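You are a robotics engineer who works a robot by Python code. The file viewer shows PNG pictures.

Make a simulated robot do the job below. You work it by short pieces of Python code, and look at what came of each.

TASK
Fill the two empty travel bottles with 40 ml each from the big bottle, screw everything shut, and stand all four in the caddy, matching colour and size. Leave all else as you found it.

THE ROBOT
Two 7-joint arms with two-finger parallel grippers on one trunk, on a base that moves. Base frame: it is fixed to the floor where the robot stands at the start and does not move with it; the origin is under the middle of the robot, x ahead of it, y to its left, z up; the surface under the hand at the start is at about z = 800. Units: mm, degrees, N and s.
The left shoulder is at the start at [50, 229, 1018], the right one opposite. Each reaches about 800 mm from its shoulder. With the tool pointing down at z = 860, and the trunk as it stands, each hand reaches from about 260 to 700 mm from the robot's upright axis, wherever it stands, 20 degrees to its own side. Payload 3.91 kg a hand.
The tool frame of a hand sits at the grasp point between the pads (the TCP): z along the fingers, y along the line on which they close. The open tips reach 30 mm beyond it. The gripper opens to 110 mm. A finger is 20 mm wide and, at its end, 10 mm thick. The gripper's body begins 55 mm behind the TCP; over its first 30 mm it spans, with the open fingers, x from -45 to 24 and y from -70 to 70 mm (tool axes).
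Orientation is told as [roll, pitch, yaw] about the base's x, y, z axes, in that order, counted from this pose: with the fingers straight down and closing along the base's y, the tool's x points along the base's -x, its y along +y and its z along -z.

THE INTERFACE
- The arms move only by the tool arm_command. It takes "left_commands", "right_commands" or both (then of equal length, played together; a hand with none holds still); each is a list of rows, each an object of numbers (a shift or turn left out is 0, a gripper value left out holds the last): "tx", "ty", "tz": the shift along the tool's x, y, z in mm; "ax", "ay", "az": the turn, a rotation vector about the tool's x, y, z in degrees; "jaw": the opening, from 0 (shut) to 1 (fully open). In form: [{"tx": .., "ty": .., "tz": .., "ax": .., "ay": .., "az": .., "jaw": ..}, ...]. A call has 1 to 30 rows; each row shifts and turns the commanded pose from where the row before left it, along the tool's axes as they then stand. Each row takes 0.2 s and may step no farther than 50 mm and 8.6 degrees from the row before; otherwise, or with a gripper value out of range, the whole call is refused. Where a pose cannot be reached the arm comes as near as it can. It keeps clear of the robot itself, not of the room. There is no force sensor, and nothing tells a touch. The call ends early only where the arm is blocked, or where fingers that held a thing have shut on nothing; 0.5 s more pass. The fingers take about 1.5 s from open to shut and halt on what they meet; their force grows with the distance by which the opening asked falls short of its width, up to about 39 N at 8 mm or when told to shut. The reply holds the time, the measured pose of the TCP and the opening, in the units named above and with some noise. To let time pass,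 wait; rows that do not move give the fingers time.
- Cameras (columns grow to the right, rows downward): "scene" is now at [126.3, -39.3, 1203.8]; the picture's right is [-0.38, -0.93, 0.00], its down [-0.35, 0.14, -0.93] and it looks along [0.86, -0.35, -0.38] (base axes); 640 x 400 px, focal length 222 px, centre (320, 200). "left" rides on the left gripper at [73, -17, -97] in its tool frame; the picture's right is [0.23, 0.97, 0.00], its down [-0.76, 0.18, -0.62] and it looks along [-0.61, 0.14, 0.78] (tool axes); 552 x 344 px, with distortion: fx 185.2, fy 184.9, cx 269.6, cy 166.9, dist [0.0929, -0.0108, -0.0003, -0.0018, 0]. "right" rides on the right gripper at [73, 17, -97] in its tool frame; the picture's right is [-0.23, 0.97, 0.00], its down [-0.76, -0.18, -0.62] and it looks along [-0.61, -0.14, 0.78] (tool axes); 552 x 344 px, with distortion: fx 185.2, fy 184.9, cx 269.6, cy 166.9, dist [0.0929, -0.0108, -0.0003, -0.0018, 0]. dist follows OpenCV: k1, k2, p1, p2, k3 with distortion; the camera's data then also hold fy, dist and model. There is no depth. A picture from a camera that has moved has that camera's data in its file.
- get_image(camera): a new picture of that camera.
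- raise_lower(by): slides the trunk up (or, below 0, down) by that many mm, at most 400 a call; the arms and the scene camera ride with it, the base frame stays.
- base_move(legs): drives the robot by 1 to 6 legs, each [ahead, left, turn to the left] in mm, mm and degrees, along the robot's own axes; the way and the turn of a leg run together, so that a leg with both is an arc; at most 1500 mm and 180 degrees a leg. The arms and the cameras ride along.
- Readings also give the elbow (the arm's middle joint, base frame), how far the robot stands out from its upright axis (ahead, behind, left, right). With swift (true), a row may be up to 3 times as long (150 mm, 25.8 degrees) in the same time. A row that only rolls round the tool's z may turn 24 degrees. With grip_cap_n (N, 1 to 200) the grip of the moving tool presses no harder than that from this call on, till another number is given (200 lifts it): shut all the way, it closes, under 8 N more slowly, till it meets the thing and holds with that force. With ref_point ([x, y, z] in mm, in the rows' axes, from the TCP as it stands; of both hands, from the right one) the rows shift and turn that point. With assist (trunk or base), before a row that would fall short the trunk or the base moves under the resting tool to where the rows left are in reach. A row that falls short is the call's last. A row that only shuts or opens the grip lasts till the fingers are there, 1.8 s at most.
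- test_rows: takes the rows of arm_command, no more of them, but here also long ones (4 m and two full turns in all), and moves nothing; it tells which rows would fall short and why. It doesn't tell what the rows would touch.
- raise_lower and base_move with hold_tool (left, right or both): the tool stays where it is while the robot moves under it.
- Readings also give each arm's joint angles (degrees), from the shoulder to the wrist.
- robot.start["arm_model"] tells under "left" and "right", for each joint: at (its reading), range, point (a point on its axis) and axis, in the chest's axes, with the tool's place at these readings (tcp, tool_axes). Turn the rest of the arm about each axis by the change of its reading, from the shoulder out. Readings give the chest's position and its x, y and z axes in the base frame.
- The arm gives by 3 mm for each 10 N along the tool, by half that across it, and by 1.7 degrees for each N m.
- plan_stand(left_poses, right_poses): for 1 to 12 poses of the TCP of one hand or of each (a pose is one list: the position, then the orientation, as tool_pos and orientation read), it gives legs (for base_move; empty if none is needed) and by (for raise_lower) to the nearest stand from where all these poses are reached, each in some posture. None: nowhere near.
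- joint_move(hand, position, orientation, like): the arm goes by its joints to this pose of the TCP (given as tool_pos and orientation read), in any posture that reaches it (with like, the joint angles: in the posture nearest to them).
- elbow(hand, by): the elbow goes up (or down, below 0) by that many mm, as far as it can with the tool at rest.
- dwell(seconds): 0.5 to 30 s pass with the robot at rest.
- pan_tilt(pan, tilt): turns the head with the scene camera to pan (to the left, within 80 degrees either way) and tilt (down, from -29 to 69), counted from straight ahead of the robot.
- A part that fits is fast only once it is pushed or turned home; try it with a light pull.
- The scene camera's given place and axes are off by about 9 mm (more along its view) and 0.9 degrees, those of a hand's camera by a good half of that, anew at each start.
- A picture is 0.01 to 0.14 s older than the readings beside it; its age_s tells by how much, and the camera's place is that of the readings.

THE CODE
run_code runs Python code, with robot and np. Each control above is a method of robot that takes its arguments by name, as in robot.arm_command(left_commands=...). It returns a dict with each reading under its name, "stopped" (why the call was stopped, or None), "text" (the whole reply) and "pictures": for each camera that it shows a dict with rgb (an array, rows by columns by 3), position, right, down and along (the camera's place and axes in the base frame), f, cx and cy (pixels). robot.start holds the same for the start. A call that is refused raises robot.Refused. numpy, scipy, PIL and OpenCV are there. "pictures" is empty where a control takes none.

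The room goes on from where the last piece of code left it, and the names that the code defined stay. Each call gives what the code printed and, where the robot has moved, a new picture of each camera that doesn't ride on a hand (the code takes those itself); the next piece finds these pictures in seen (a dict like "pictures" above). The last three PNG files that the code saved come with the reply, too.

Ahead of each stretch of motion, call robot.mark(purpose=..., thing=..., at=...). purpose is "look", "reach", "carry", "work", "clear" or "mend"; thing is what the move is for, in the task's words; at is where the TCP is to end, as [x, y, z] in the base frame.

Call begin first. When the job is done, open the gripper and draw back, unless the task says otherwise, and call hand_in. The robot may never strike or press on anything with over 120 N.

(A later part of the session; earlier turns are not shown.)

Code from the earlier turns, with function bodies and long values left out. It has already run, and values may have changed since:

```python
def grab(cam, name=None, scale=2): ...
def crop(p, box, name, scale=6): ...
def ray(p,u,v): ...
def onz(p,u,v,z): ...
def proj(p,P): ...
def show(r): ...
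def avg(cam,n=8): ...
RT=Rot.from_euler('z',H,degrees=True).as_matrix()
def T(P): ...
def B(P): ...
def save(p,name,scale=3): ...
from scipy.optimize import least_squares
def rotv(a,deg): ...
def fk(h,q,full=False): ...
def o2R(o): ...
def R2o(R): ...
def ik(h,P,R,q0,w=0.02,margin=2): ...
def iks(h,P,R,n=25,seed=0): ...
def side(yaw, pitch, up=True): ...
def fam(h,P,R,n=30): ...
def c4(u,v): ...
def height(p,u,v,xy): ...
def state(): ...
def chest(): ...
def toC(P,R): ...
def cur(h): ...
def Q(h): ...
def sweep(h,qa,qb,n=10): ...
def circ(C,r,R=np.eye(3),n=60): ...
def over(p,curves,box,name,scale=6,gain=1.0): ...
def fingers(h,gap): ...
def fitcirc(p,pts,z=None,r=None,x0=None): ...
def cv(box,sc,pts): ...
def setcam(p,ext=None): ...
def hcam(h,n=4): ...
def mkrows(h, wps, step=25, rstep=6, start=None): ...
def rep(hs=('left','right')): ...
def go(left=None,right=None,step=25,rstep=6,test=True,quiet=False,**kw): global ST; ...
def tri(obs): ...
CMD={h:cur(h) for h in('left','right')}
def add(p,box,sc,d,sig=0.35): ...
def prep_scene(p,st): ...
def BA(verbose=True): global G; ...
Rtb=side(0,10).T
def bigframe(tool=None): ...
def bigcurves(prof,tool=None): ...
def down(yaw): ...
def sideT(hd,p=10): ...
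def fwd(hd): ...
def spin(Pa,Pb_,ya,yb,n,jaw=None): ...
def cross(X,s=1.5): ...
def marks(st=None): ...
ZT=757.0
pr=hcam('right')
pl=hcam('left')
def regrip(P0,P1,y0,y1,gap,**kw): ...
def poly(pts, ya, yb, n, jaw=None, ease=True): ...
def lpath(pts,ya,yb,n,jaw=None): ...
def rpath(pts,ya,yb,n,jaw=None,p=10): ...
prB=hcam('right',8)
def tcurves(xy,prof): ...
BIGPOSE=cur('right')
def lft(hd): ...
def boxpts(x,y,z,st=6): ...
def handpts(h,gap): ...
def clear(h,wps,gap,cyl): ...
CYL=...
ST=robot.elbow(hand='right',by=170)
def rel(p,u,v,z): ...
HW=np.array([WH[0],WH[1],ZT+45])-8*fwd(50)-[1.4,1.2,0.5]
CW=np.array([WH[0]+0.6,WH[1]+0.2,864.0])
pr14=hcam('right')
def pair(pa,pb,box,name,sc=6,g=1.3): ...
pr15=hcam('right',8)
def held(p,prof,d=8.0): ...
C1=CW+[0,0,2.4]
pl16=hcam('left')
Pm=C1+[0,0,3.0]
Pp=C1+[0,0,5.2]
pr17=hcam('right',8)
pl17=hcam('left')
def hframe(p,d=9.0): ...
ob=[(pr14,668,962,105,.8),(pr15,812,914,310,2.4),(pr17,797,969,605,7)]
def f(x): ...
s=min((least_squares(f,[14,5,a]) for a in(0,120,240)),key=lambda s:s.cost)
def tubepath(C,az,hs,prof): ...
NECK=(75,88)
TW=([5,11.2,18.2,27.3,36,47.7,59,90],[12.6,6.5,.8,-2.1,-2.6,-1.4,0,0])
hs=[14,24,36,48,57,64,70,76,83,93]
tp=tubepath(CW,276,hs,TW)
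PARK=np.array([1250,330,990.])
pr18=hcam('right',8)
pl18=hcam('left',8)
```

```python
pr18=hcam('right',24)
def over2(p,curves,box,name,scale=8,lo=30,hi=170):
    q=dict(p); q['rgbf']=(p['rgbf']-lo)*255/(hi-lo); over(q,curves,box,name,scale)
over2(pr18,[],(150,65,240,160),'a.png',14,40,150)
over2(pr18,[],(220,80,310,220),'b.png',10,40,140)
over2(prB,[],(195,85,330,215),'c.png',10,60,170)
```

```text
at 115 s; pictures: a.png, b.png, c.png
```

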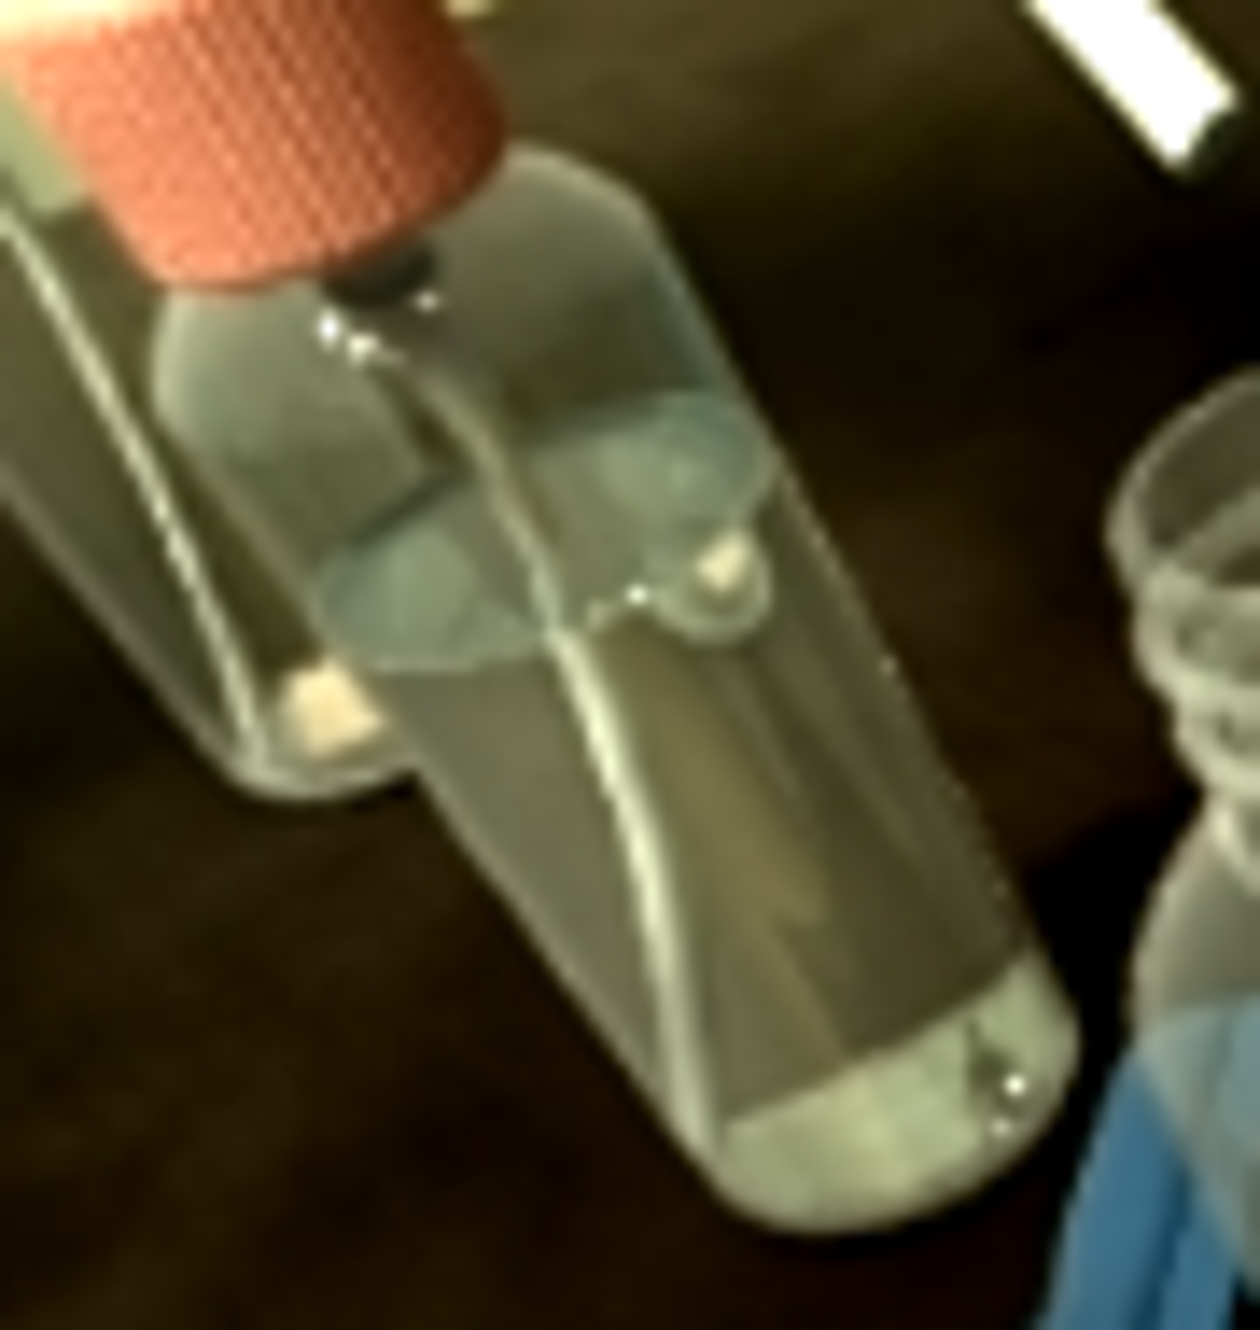

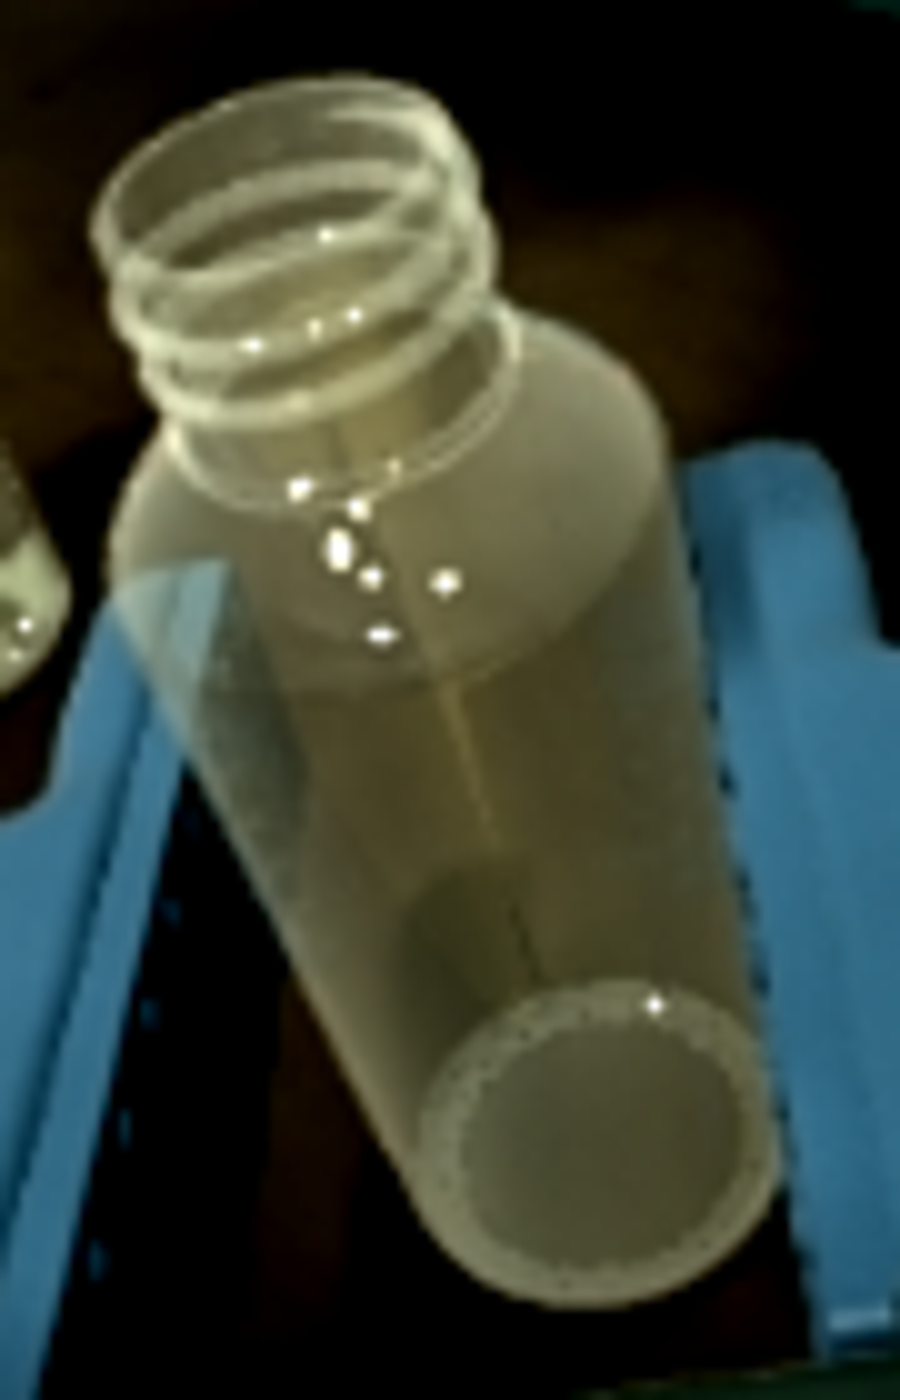

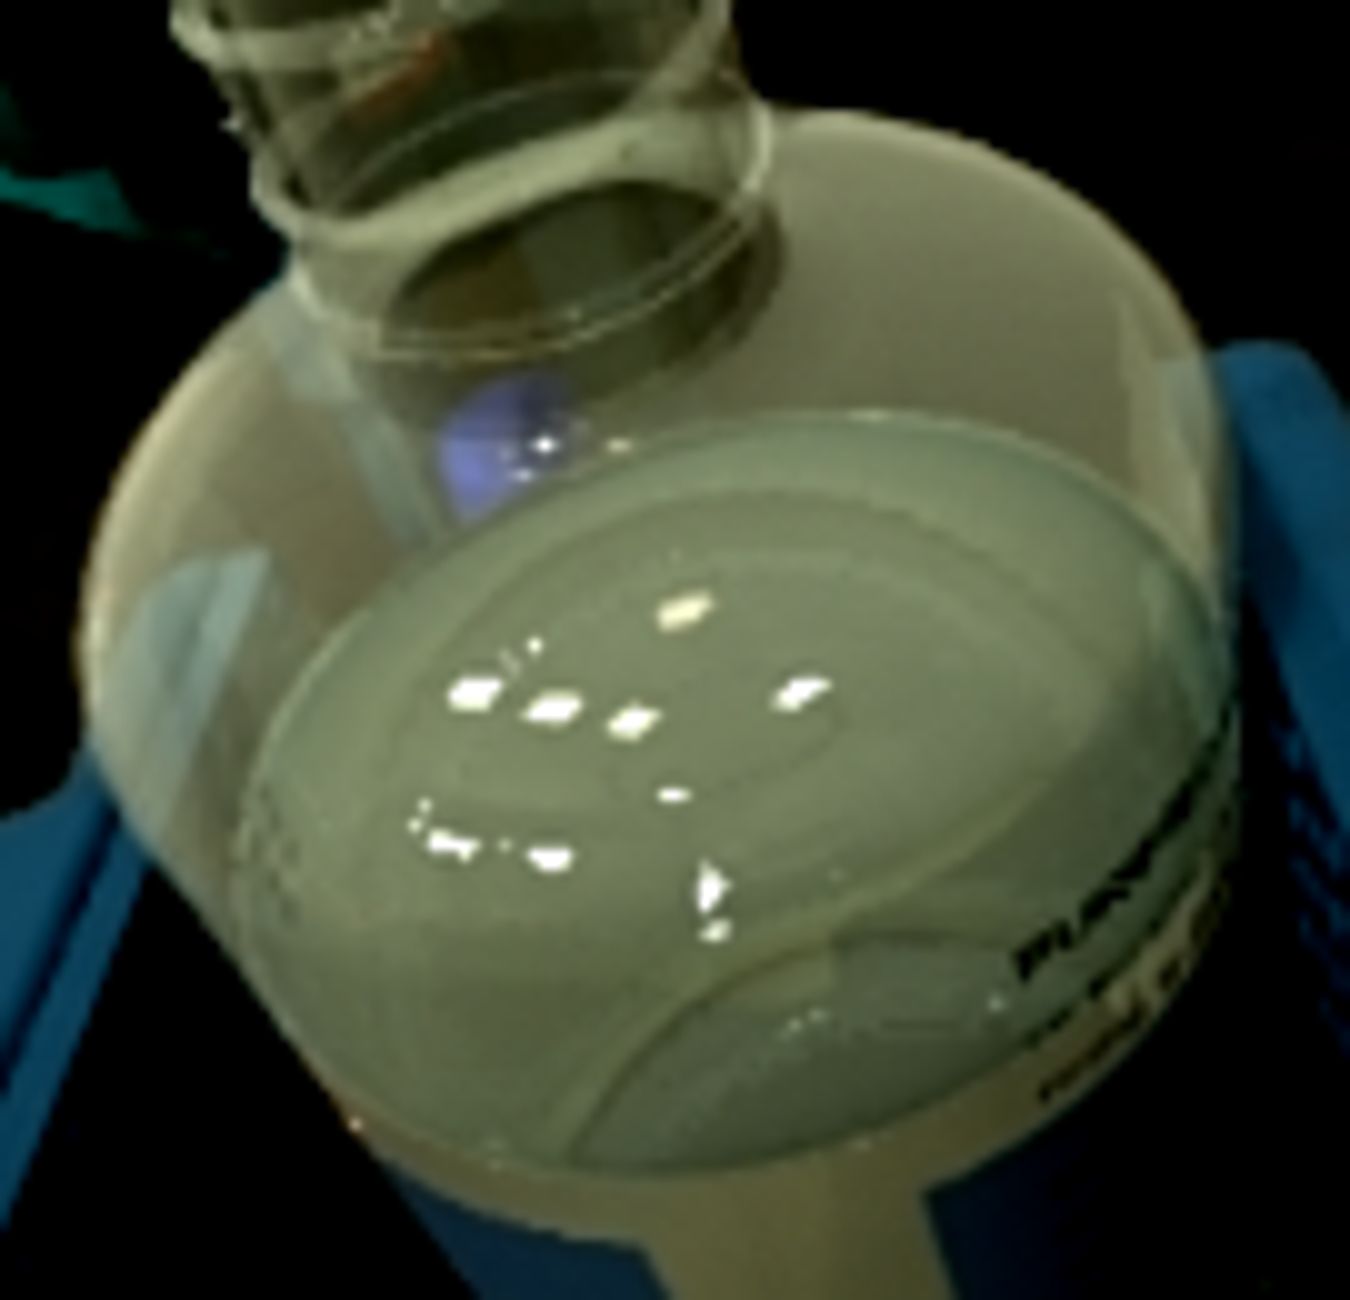

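```python
def axdist(p,pts,O,a):
    out=[]
    for u,v in pts:
        o,d=ray(p,u,v); n=np.cross(a,d); n/=np.linalg.norm(n); out.append((o-O)@n)
    return np.array(out)
def fitlevel(p,pts,O,M,z0,r=None):
    def f(x):
        res=[]
        for u,v in pts:
            o,d=ray(p,u,v); o=M.T@(o-O); d=M.T@d; X=o+d*(x[0]-o[2])/d[2]
            lat=np.array([-o[1],o[0]])/np.hypot(o[0],o[1])
            res.append(np.linalg.norm(X[:2]-lat*x[2])-(r or x[1]))
        return res+[1e-4*(x[1]-20)]
    s=least_squares(f,[z0,20,0]); return np.round(s.x,2).tolist(),round(np.abs(s.fun).max(),2)
np.set_printoptions(precision=2)
O,M=hframe(pr18)
print('white sil',axdist(pr18,cv((220,80),10,[(183,750),(250,880),(390,1165),(700,590),(735,850),(765,1050)]),O,M[:,2]))
print('mouth',fitlevel(pr18,cv((220,80),10,[(92,230),(130,165),(220,100),(340,72),(430,92),(455,140),(410,205),(320,255),(200,287),(120,275)]),O,M,88))
print('floor',fitlevel(pr18,cv((220,80),10,[(415,1140),(470,1035),(560,985),(640,978),(740,1020),(783,1120),(750,1230),(670,1290),(580,1308),(470,1270)]),O,M,2))
LB0=cv((195,85),10,[(243,860),(300,690),(450,535),(640,440),(860,410),(1050,460),(1190,590),(1228,720),(1150,930),(1000,1060),(800,1150),(620,1175),(450,1140),(300,1040)])
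O,M=bigframe(prB['tool']); print('big',fitlevel(prB,LB0,O,M,3),axdist(prB,cv((195,85),10,[(170,870),(300,1055),(1238,520),(1242,750)]),O,M[:,2]))
PE=np.array([1215.9,387.5,868.6]); O=B([PE[0],PE[1],ZT])
print('peach',fitlevel(pr18,cv((150,65),14,[(318,600),(400,520),(550,435),(690,393),(765,440),(740,520),(640,597),(520,650),(420,668),(340,645)]),O,RT,55),axdist(pr18,cv((150,65),14,[(220,490),(570,990),(720,340),(950,760)]),O,RT[:,2]))
np.set_printoptions(precision=1)
```

```text
white sil [ 16.05  15.96  16.1  -16.49 -15.63 -14.94]
mouth ([87.78, 8.98, 0.04], np.float64(0.51))
floor ([2.39, 15.66, 0.15], np.float64(0.43))
big ([3.5, 31.2, -0.09], np.float64(0.47)) [ 31.54  31.75 -31.95 -31.77]
peach ([53.85, 15.43, 0.48], np.float64(1.71)) [ 15.55  16.08 -16.23 -16.81]
at 115 s; pictures: none, as the robot has not moved
```

```python
TUBE_OUT=tp; 
robot.mark(purpose='clear',thing='white travel bottle',at=B(HW-60*fwd(50)).tolist())
go(right=[(B(HW),None,52,1)],quiet=True)
pr19=hcam('right',8)
PG=T(BIGPOSE[0])-[1.3,0.7,0.9]
def toBig(Hs,hd,n=20):
    rp=rpath([Hs,Hs-72*fwd(hd)+[0,0,5],PG-75*fwd(40)+110*lft(40)+[0,0,-42],PG-90*fwd(40)+[0,0,-25],PG-45*fwd(40)+[0,0,-4],PG],40,40,n)
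    return [(w[0],sideT(np.interp(i,[7,14],[hd,40])),86 if i>5 else None,1) for i,w in enumerate(rp)]
rp=toBig(HW,50); cr=clear('right',rp,52,CYL); print(cr)
robot.mark(purpose='reach',thing='big bottle',at=B(PG).tolist())
if min(cr.values())>=6 and go(right=rp,left=[(B(PARK),None,None,6)]):
    pr20=hcam('right',8)
    over(pr20,bigcurves([(62,11.1),(3.5,31.2)]),(130,0,400,240),'a.png',5,1.2)
    over(pr19,held(pr19,[(87.8,9),(2.4,15.7)],9),(130,0,400,240),'b.png',4,1.3)
```

```text
{'big': 11, 'white': 9, 'peach': 63, 'purple': 171, 'flip': 147, 'cap': 74, 'table': 9}
left T [1249.9  329.3  992.4] err [-0.1 -0.7  2.4] [0.1 0.1 0.2] gap 22.3 q [113.5  19.5 -92.3  85.4 111.7 -97.4 147.3] elb [1116.4  595.3 1133.7]
right T [1251.4  115.2  855.8] err [3.5 0.6 0.8] [-0.1 -0.1 -0.2] gap 86.5 q [  88.1   71.8 -116.5  128.4  -46.6  -22.4  -57. ] elb [ 954.8 -236.8 1003.9]
at 120 s; pictures: scene, a.png, b.png
```

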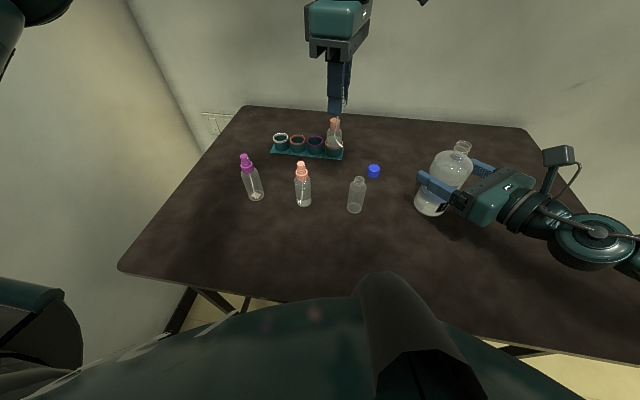

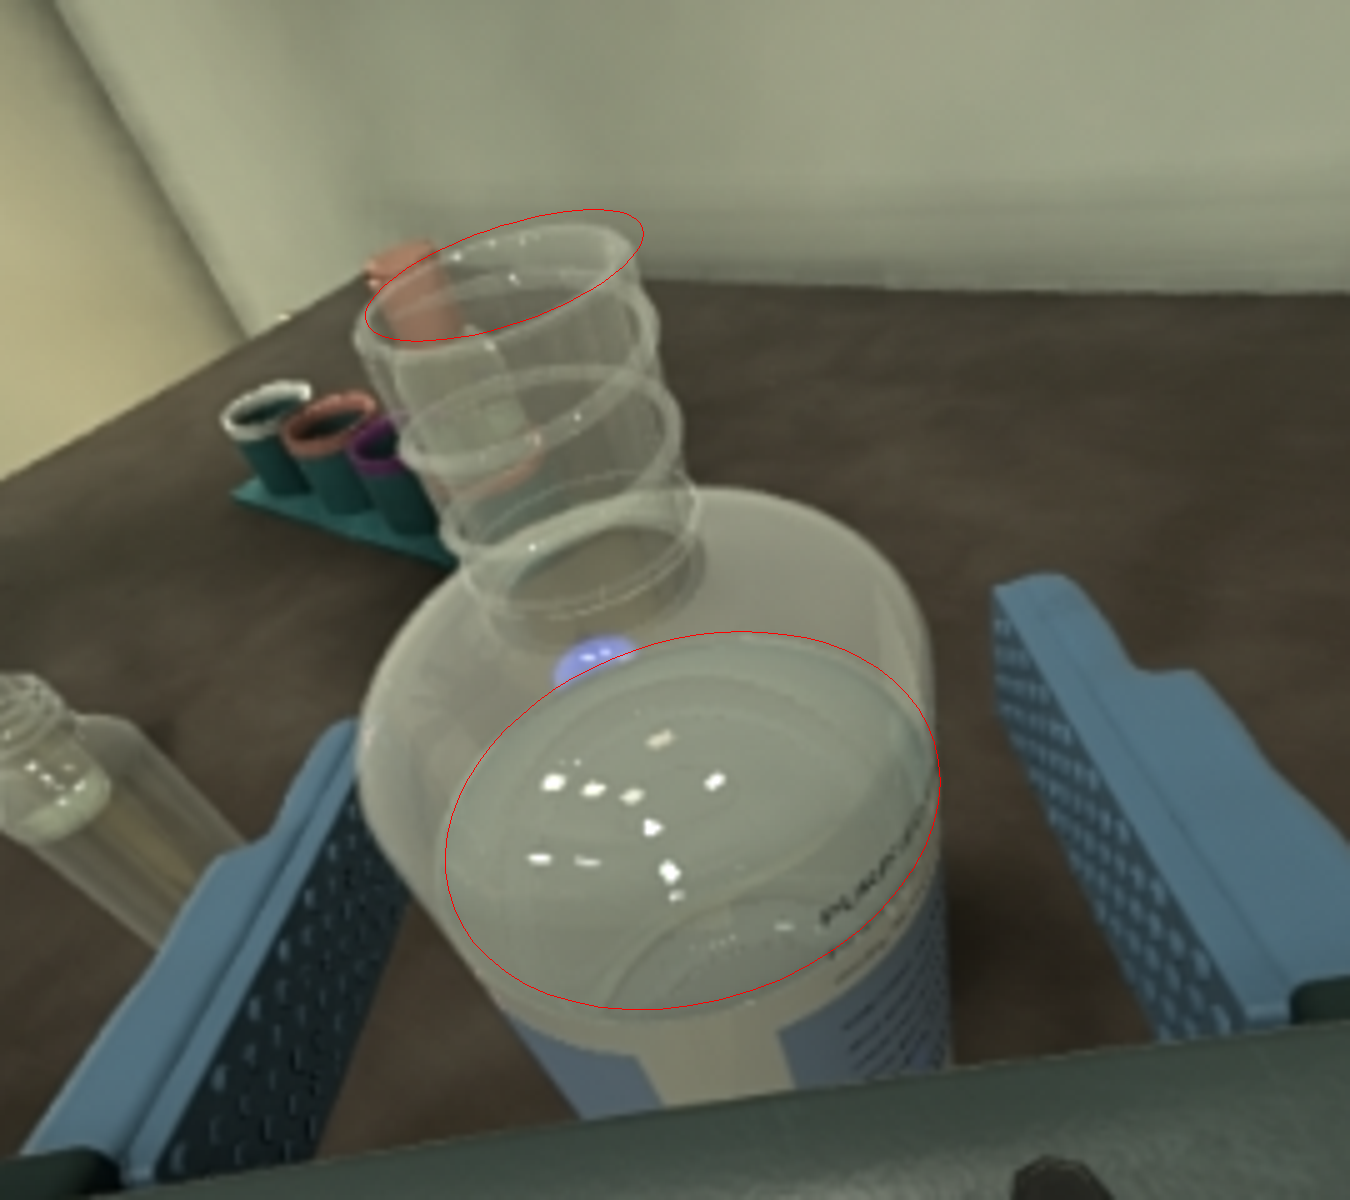

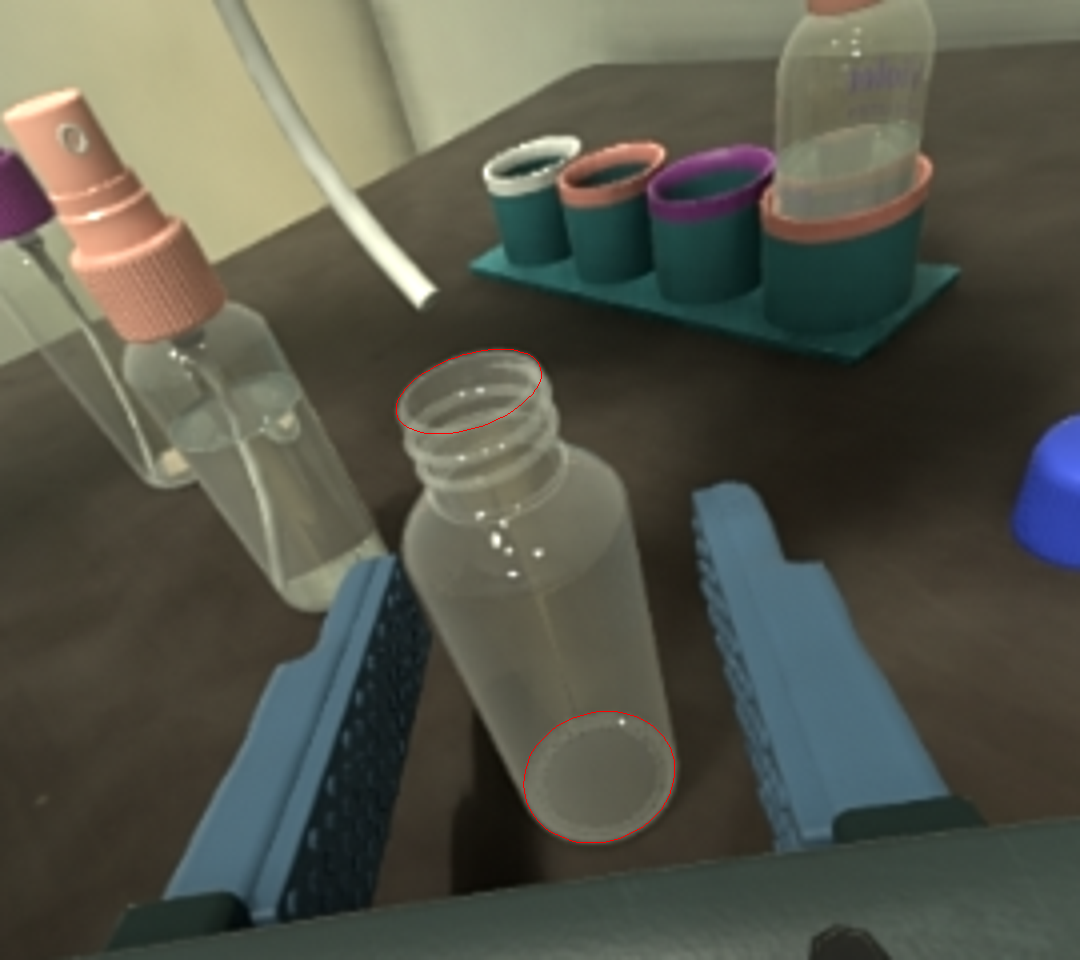

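```python
go(right=[(B(PG),None,0,1)])
pr21=hcam('right',16); BIGPOSE2=cur('right')
over2(pr21,bigcurves([(61.5,11.1),(3,31.2)]),(185,25,330,215),'a.png',7,30,190)
zz=np.arange(-97.75,62,0.5)
rr=np.where(zz<23,31.2,np.where(zz<38,10.2+21*np.sqrt(np.clip(1-((zz-23)/15)**2,0,1))*0.6+21*0.4*(1-(zz-23)/15),10.2))
rr=np.where(zz<-93,26.2+np.sqrt(np.clip(25-(zz+93)**2,0,25)),rr)
def vol_up(l): return (np.pi*rr**2*0.5*(zz<l)).sum()/1000
def vol_tilt(th,head=0):
    t=np.radians(th); d=-10.2+((62-zz)*np.cos(t)+head)/np.sin(t); d=np.clip(d/rr,-1,1)
    return ((np.pi-np.arccos(d)+d*np.sqrt(1-d*d))*rr**2*0.5).sum()/1000
V0=vol_up(3.5); print(V0,[(t,round(V0-vol_tilt(t))) for t in range(68,88,2)])
pS=setcam(prep_scene(avg('scene',12),ST)); pl21=hcam('left',12)
O,M=hframe(pr19); WM=T(O+M[:,2]*87.8); print(WM)
over(pS,[circ(B(WM),9)],(335,165,385,220),'b.png',12,1.5); over(pl21,[circ(B(WM),9)],(230,0,380,130),'c.png',7,1.5)
```

```text
right T [1249.4  115.3  855.7] err [1.5 0.6 0.7] [-0.1 -0.1  0. ] gap 63.0 q [  88.    72.  -116.6  128.6  -46.5  -22.5  -57.2] elb [ 954.7 -236.6 1007. ]
309.39979095568634 [(68, -46), (70, -36), (72, -24), (74, -9), (76, 11), (78, 34), (80, 60), (82, 86), (84, 113), (86, 140)]
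[1217.5  278.2  845. ]
at 122 s; pictures: scene, a.png, b.png, c.png
```

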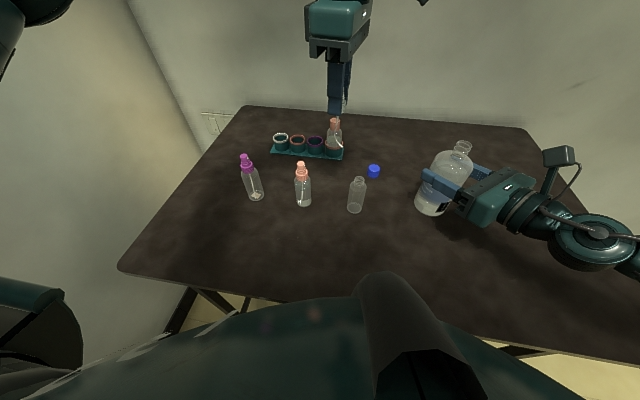

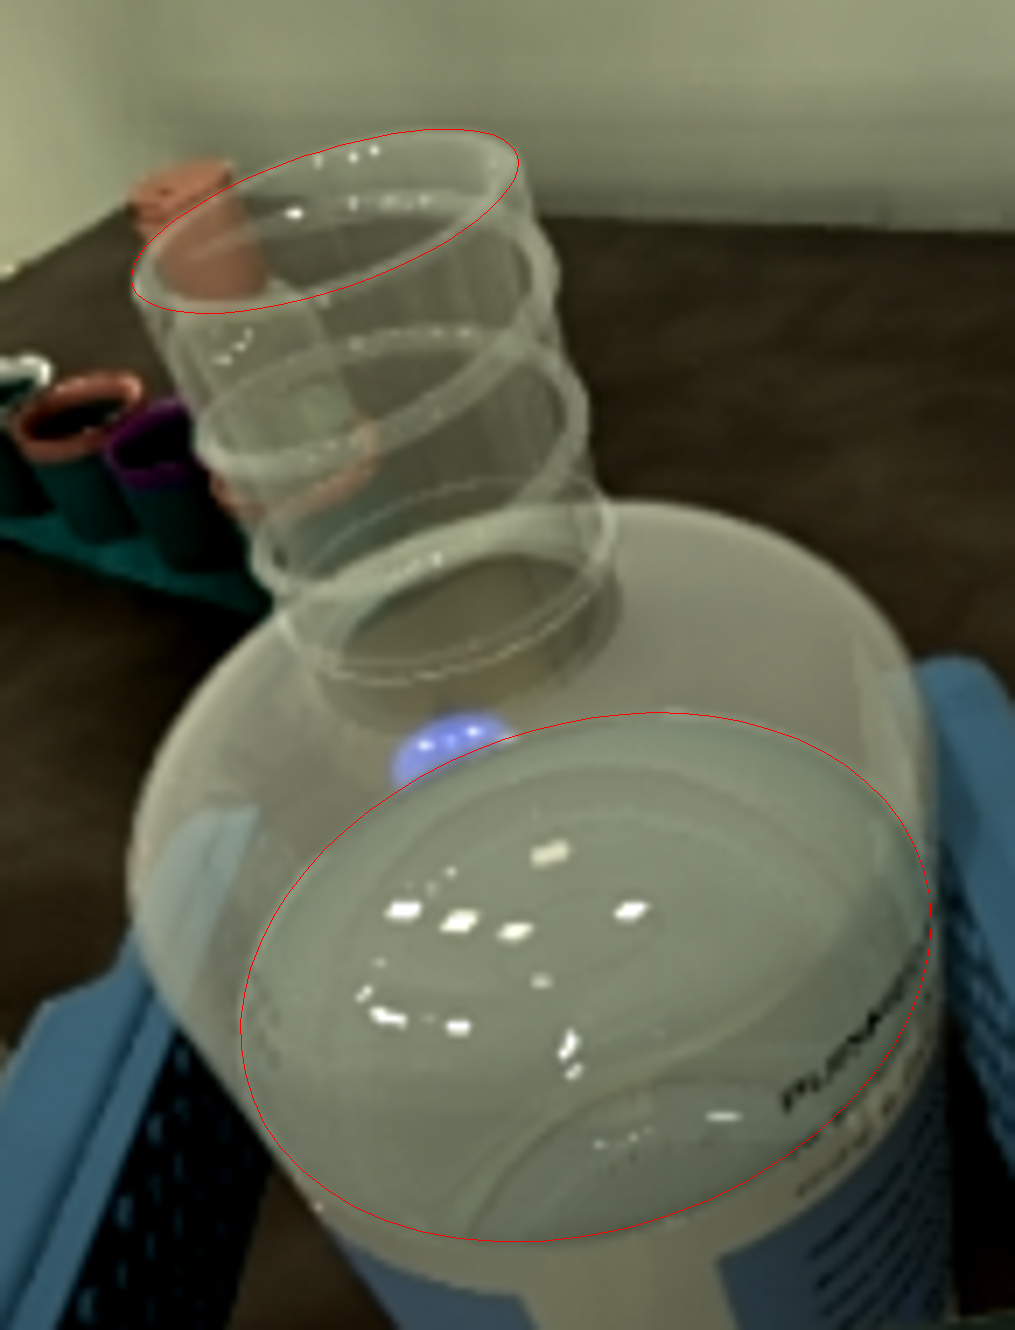

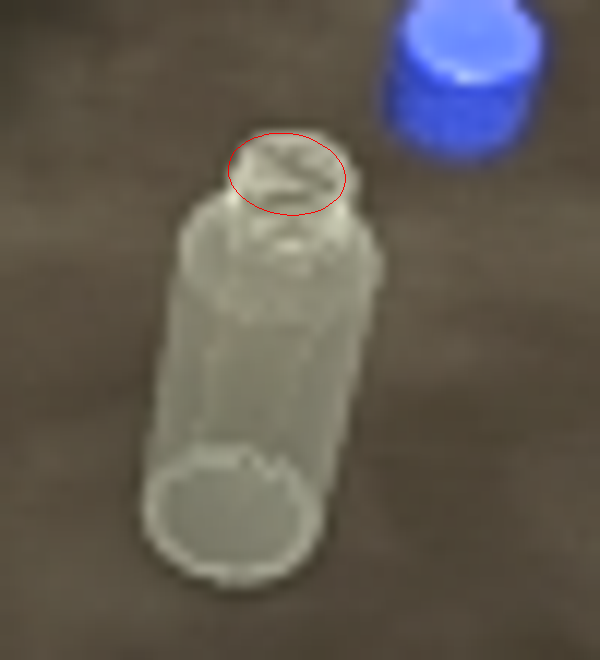

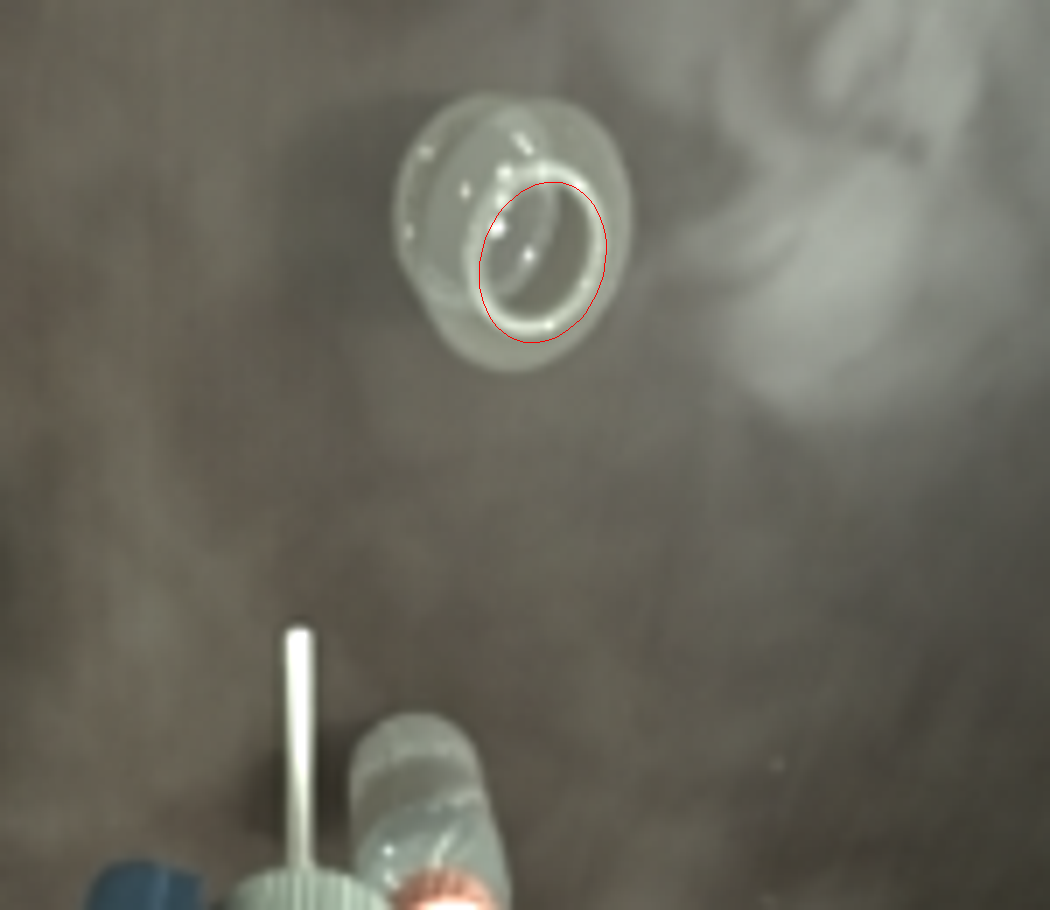

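```python
LIP=np.array([5.8,11.1,61.5]); PSI=42
def pourpose(lip,th,psi=None):
    psi=PSI if psi is None else psi
    M=RT@rotv([0,0,1],psi)@rotv([1,0,0],-th)
    return B(lip)-M@LIP, M@Rtb.T
def lipnow(tool=None):
    P,R=tool or cur('right'); M=R@Rtb; return T(P+M@LIP),np.degrees(np.arccos(M[2,2]))
BP=np.vstack([circ([5.8,0,z],r_+0.7,n=36) for z,r_ in zip(zz[::4]-0.5,rr[::4])])
def bclear(wps,tgt,rb,hm,others):
    out=[]
    for w in wps:
        X=T(BP@(w[1]@Rtb).T+w[0]); rad=np.linalg.norm(X[:,:2]-tgt[:2],axis=1); z=X[:,2]-ZT
        d=min(np.hypot(np.maximum(rad-rb,0),np.maximum(z-(hm-17),0)).min(),np.hypot(np.maximum(rad-10,0),np.maximum(z-hm,0)).min())
        o=min(np.hypot(np.maximum(np.linalg.norm(X[:,:2]-c_[:2],axis=1)-r_,0),np.maximum(z-hh,0)).min() for c_,r_,hh in others)
        out.append((round(z.min()),round(d),round(o)))
    return out
def tiltpath(P0,psi0,lip,th,n=22,lift=28):
    P1,_=pourpose(lip,th); out=[]
    for i in range(1,n+1):
        t=i/n; s=(1-np.cos(np.pi*t))/2; a=np.clip((t-0.08)/0.92,0,1); a=(1-np.cos(np.pi*a))/2
        P=P0+(P1-P0)*a+np.array([0,0,lift*np.sin(np.pi*t**0.62)**1.5*(1-0.3*t)])
        out.append((P,pourpose(lip,th*a,psi0+(PSI-psi0)*a)[1],None,1))
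    return out
wp=tiltpath(CMD['right'][0],40,WM-10*lft(PSI)+[0,0,13],66)
print(bclear(wp,WM,16,88,[CYL['cap'],CYL['peach']])); cr=clear('right',wp,63,{k:CYL[k] for k in('white','peach','cap')}); print(cr)
print(robot.test_rows(right_commands=mkrows('right',wp+[(*pourpose(WM-2.5*lft(PSI)+[0,0,5],82),None,4)])[0])['text'])
print(clear('right',[pourpose(WM-2.5*lft(PSI)+[0,0,4],t) for t in(72,76,80,84)],63,{}),bclear([pourpose(WM-2.5*lft(PSI)+[0,0,4],t) for t in(72,76,80,84)],WM,16,88,[CYL['cap']]))
```

```text
[(8, 116, 101), (14, 116, 101), (18, 115, 101), (21, 114, 99), (21, 112, 97), (21, 110, 95), (20, 106, 91), (18, 102, 87), (16, 96, 83), (14, 88, 78), (13, 78, 73), (12, 69, 68), (12, 60, 62), (12, 51, 57), (13, 44, 52), (14, 37, 47), (15, 31, 43), (17, 26, 40), (18, 21, 37), (18, 16, 35), (19, 13, 33), (19, 12, 33)]
{'white': 24, 'peach': 123, 'cap': 47, 'table': 25}
every row is in reach
{'table': 22} [(24, 2, 34), (34, 2, 40), (45, 3, 47), (55, 3, 54)]
at 122 s; pictures: scene
```

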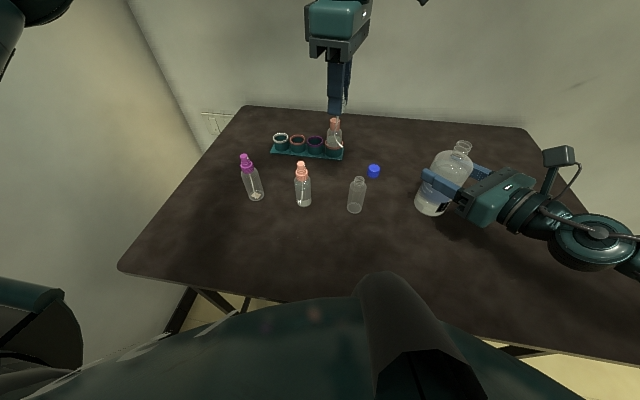

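```python
robot.mark(purpose='work',thing='pour from the big bottle into the white travel bottle',at=wp[-1][0].tolist())
go(right=wp)
print(lipnow(),lipnow(CMD['right']))
def pview(M_,tag=''):
    global pr,pl,pS
    pr=hcam('right',8); pl=hcam('left',8); pS=setcam(prep_scene(avg('scene',6),ST))
    cu=bigcurves([(61.5,11.1)])+[circ(B(M_),9)]
    over(pr,cu,(60,0,360,220),'a.png',5,1.3); over(pl,cu,(230,0,380,130),'c.png',7,1.3)
pview(WM)
```

```text
right T [1262.6  221.4  843.3] err [ 2.1 -0.4  0.2] [ 0.1  0.  -0.3] gap 63.0 q [  90.3   41.1 -126.3  125.4  -36.1  -59.5 -124.9] elb [1083.5 -138.6 1009.8]
(array([1226.6,  270.6,  858.3]), np.float64(65.91823921740468)) (array([1224.2,  270.8,  858. ]), np.float64(66.00000000000004))
at 127 s; pictures: scene, a.png, c.png
```

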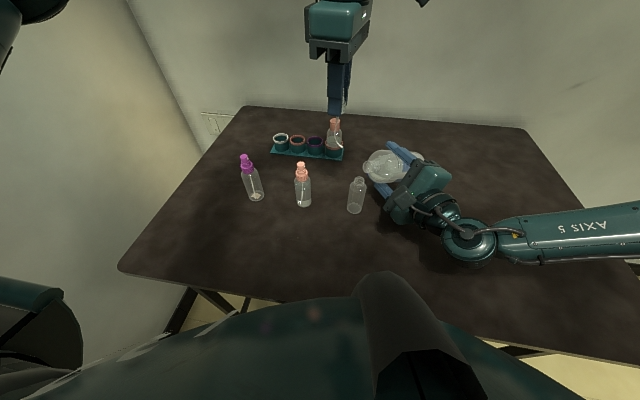

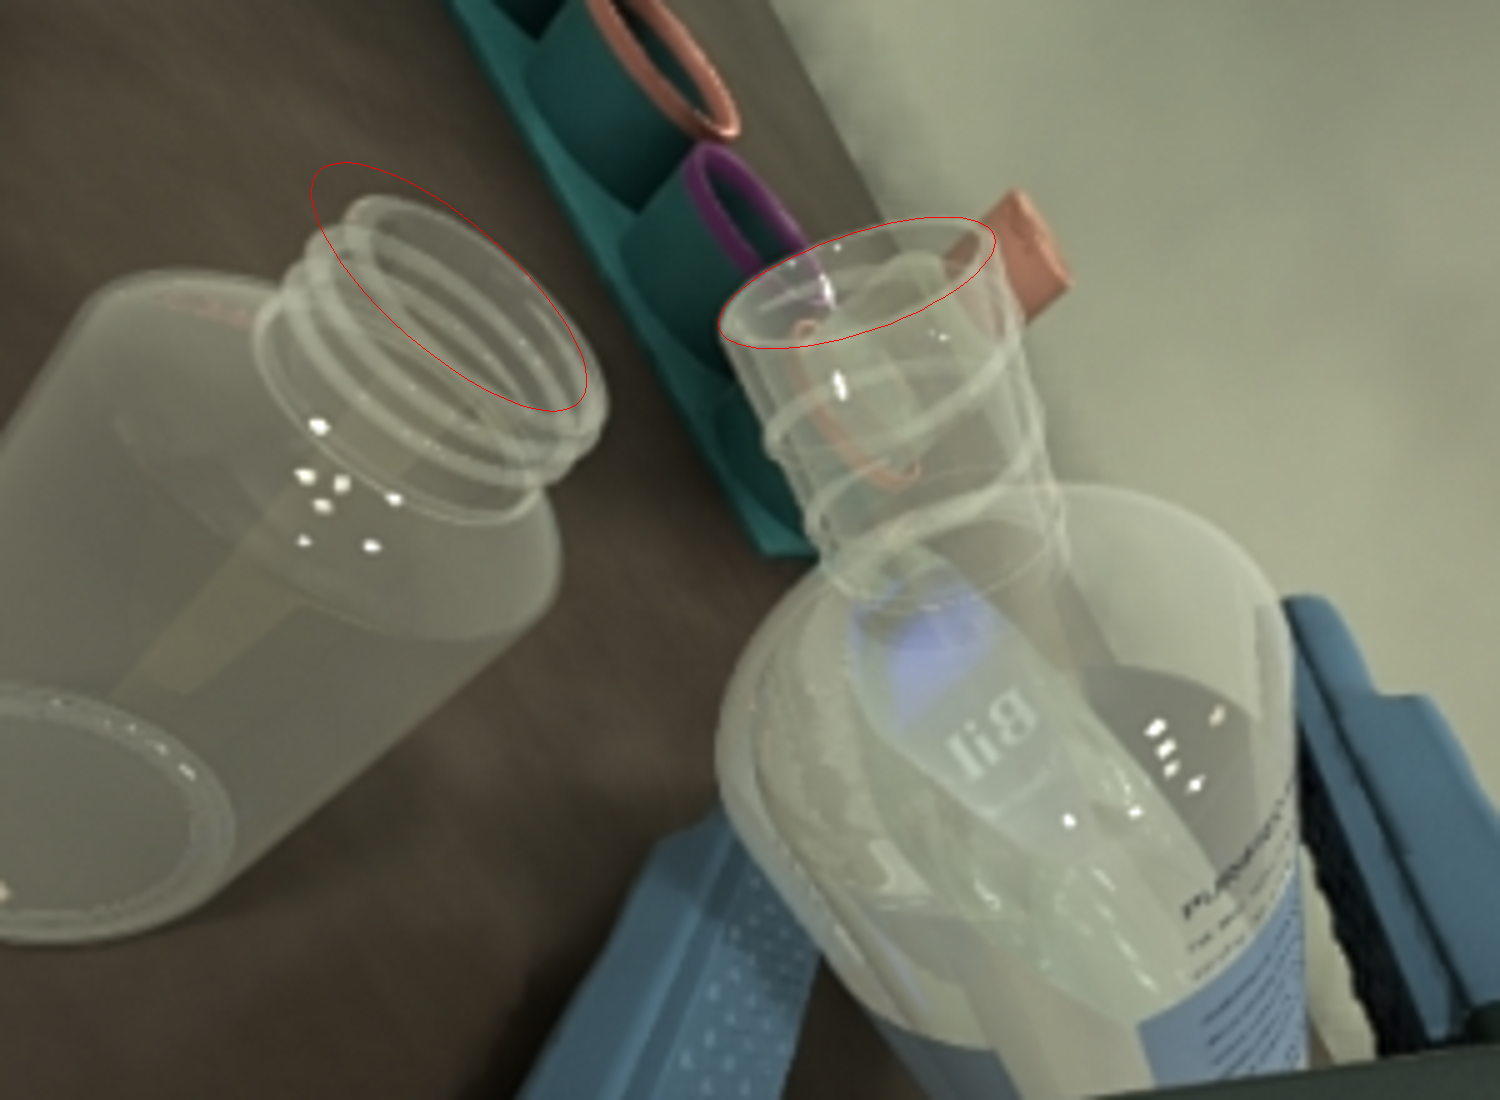

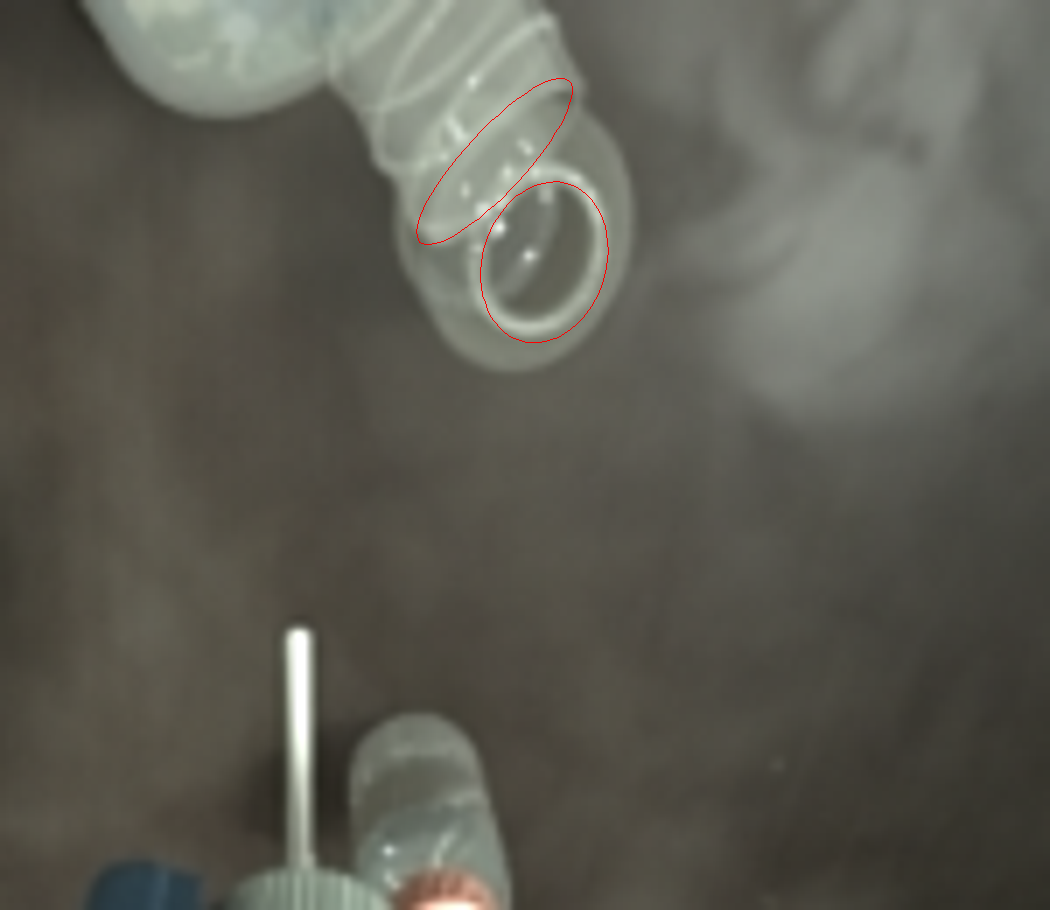

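```python
def fitbottle(p,rim,sil,X0,rb=16.0,rm=9.0):
    def f(x):
        O=B(x); r_=[]
        c_=proj(p,circ(O,rm,n=720))
        for uv in rim: r_.append(np.linalg.norm(c_-uv,axis=1).min())
        r_+=list((np.abs(axdist(p,sil,O,np.array([0,0,1.])))-rb)*2.5)
        return r_
    s=least_squares(f,X0,diff_step=1e-5); return s.x,np.abs(s.fun).max()
X,e=fitbottle(pr,cv((60,0),5,[(347,212),(380,195),(450,213),(520,265),(580,335),(607,400),(585,437)]),cv((60,0),5,[(60,345),(5,425),(500,655),(380,757),(260,858)]),WM)
print(X,e,X-WM,'lip-mouth',lipnow()[0]-X)
over2(pl,[],(275,0,335,60),'c.png',16,60,190)
over2(pS,bigcurves([(61.5,11.1)])+[circ(B(X),9)],(335,145,395,220),'b.png',14,20,190)
```

```text
[1217.9  275.7  845.7] 0.8433983346114793 [ 0.4 -2.5  0.7] lip-mouth [ 8.7 -5.1 12.6]
at 127 s; pictures: c.png, b.png
```

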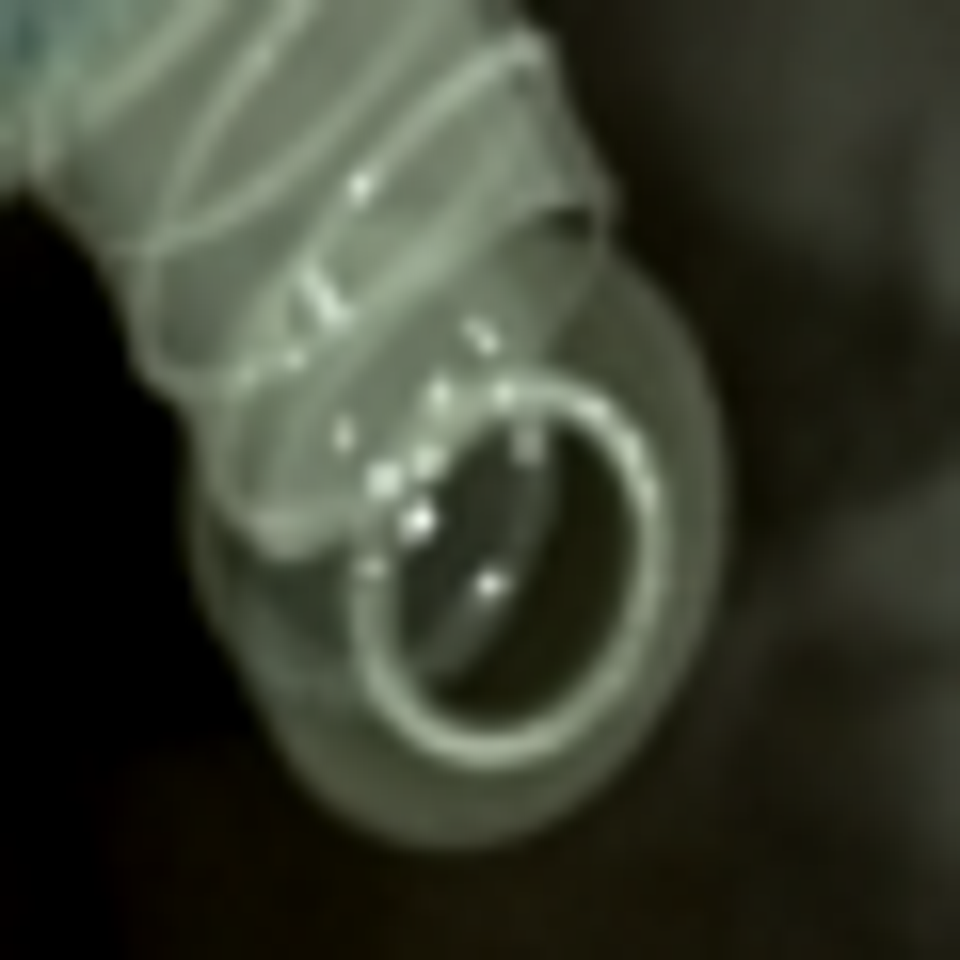

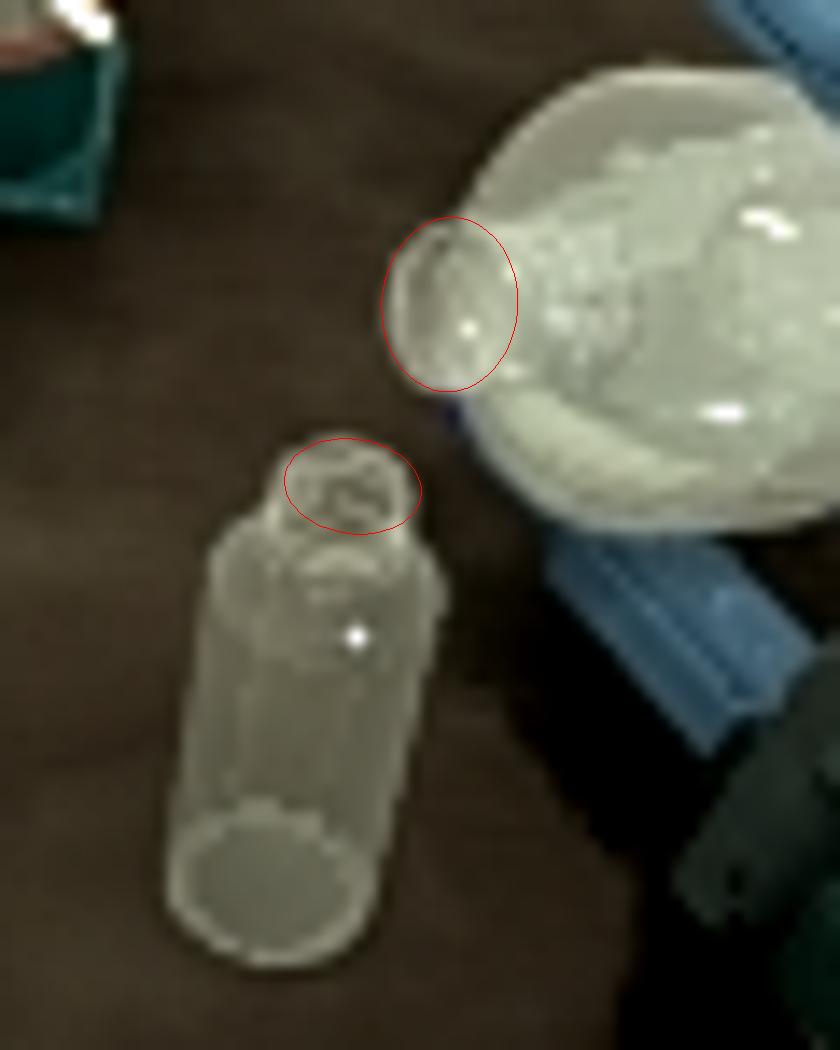

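```python
def flz(d): return np.array([d@fwd(PSI),d@lft(PSI),d[2]])
a=rel(pl,275+438/16,375/16,867.9)+4.5*lft(PSI)-[0,0,10.1]; b=rel(pl,275+520/16,580/16,845.2)
print('left cam',flz(a-b),'right cam',flz(lipnow()[0]-X))
off=((a-b)+(lipnow()[0]-X))/2
MC=lipnow(CMD['right'])[0]-off   # mouth in command coordinates
print(MC)
def tiltto(th,back=2.0,up=5.5,n=3,f_=0.0,quiet=True):
    l0,t0=lipnow(CMD['right']); l1=MC-back*lft(PSI)+f_*fwd(PSI)+[0,0,up]
    return go(right=[(*pourpose(l0+(l1-l0)*(i+1)/n,t0+(th-t0)*(i+1)/n),None,1) for i in range(n)],quiet=quiet,test=False)
if np.linalg.norm((a-b)-(lipnow()[0]-X))<3:
    tiltto(71,up=6,n=6,quiet=False); print(lipnow())
    pview(WM); over2(pl,[],(275,0,335,60),'c.png',16,60,190)
```

```text
left cam [ 0.6 -9.5 12.6] right cam [ 3.  -9.6 12.6]
[1216.5  276.7  845.4]
right T [1257.1  225.6  842.8] err [2.2 0.2 0.9] [-0.1  0.2 -0. ] gap 63.0 q [  87.7   41.3 -124.1  126.2  -36.4  -60.7 -132.1] elb [1081.6 -139.2  995.6]
(array([1220.2,  275.5,  852.4]), np.float64(70.9522204322989))
at 129 s; pictures: scene, a.png, c.png
```

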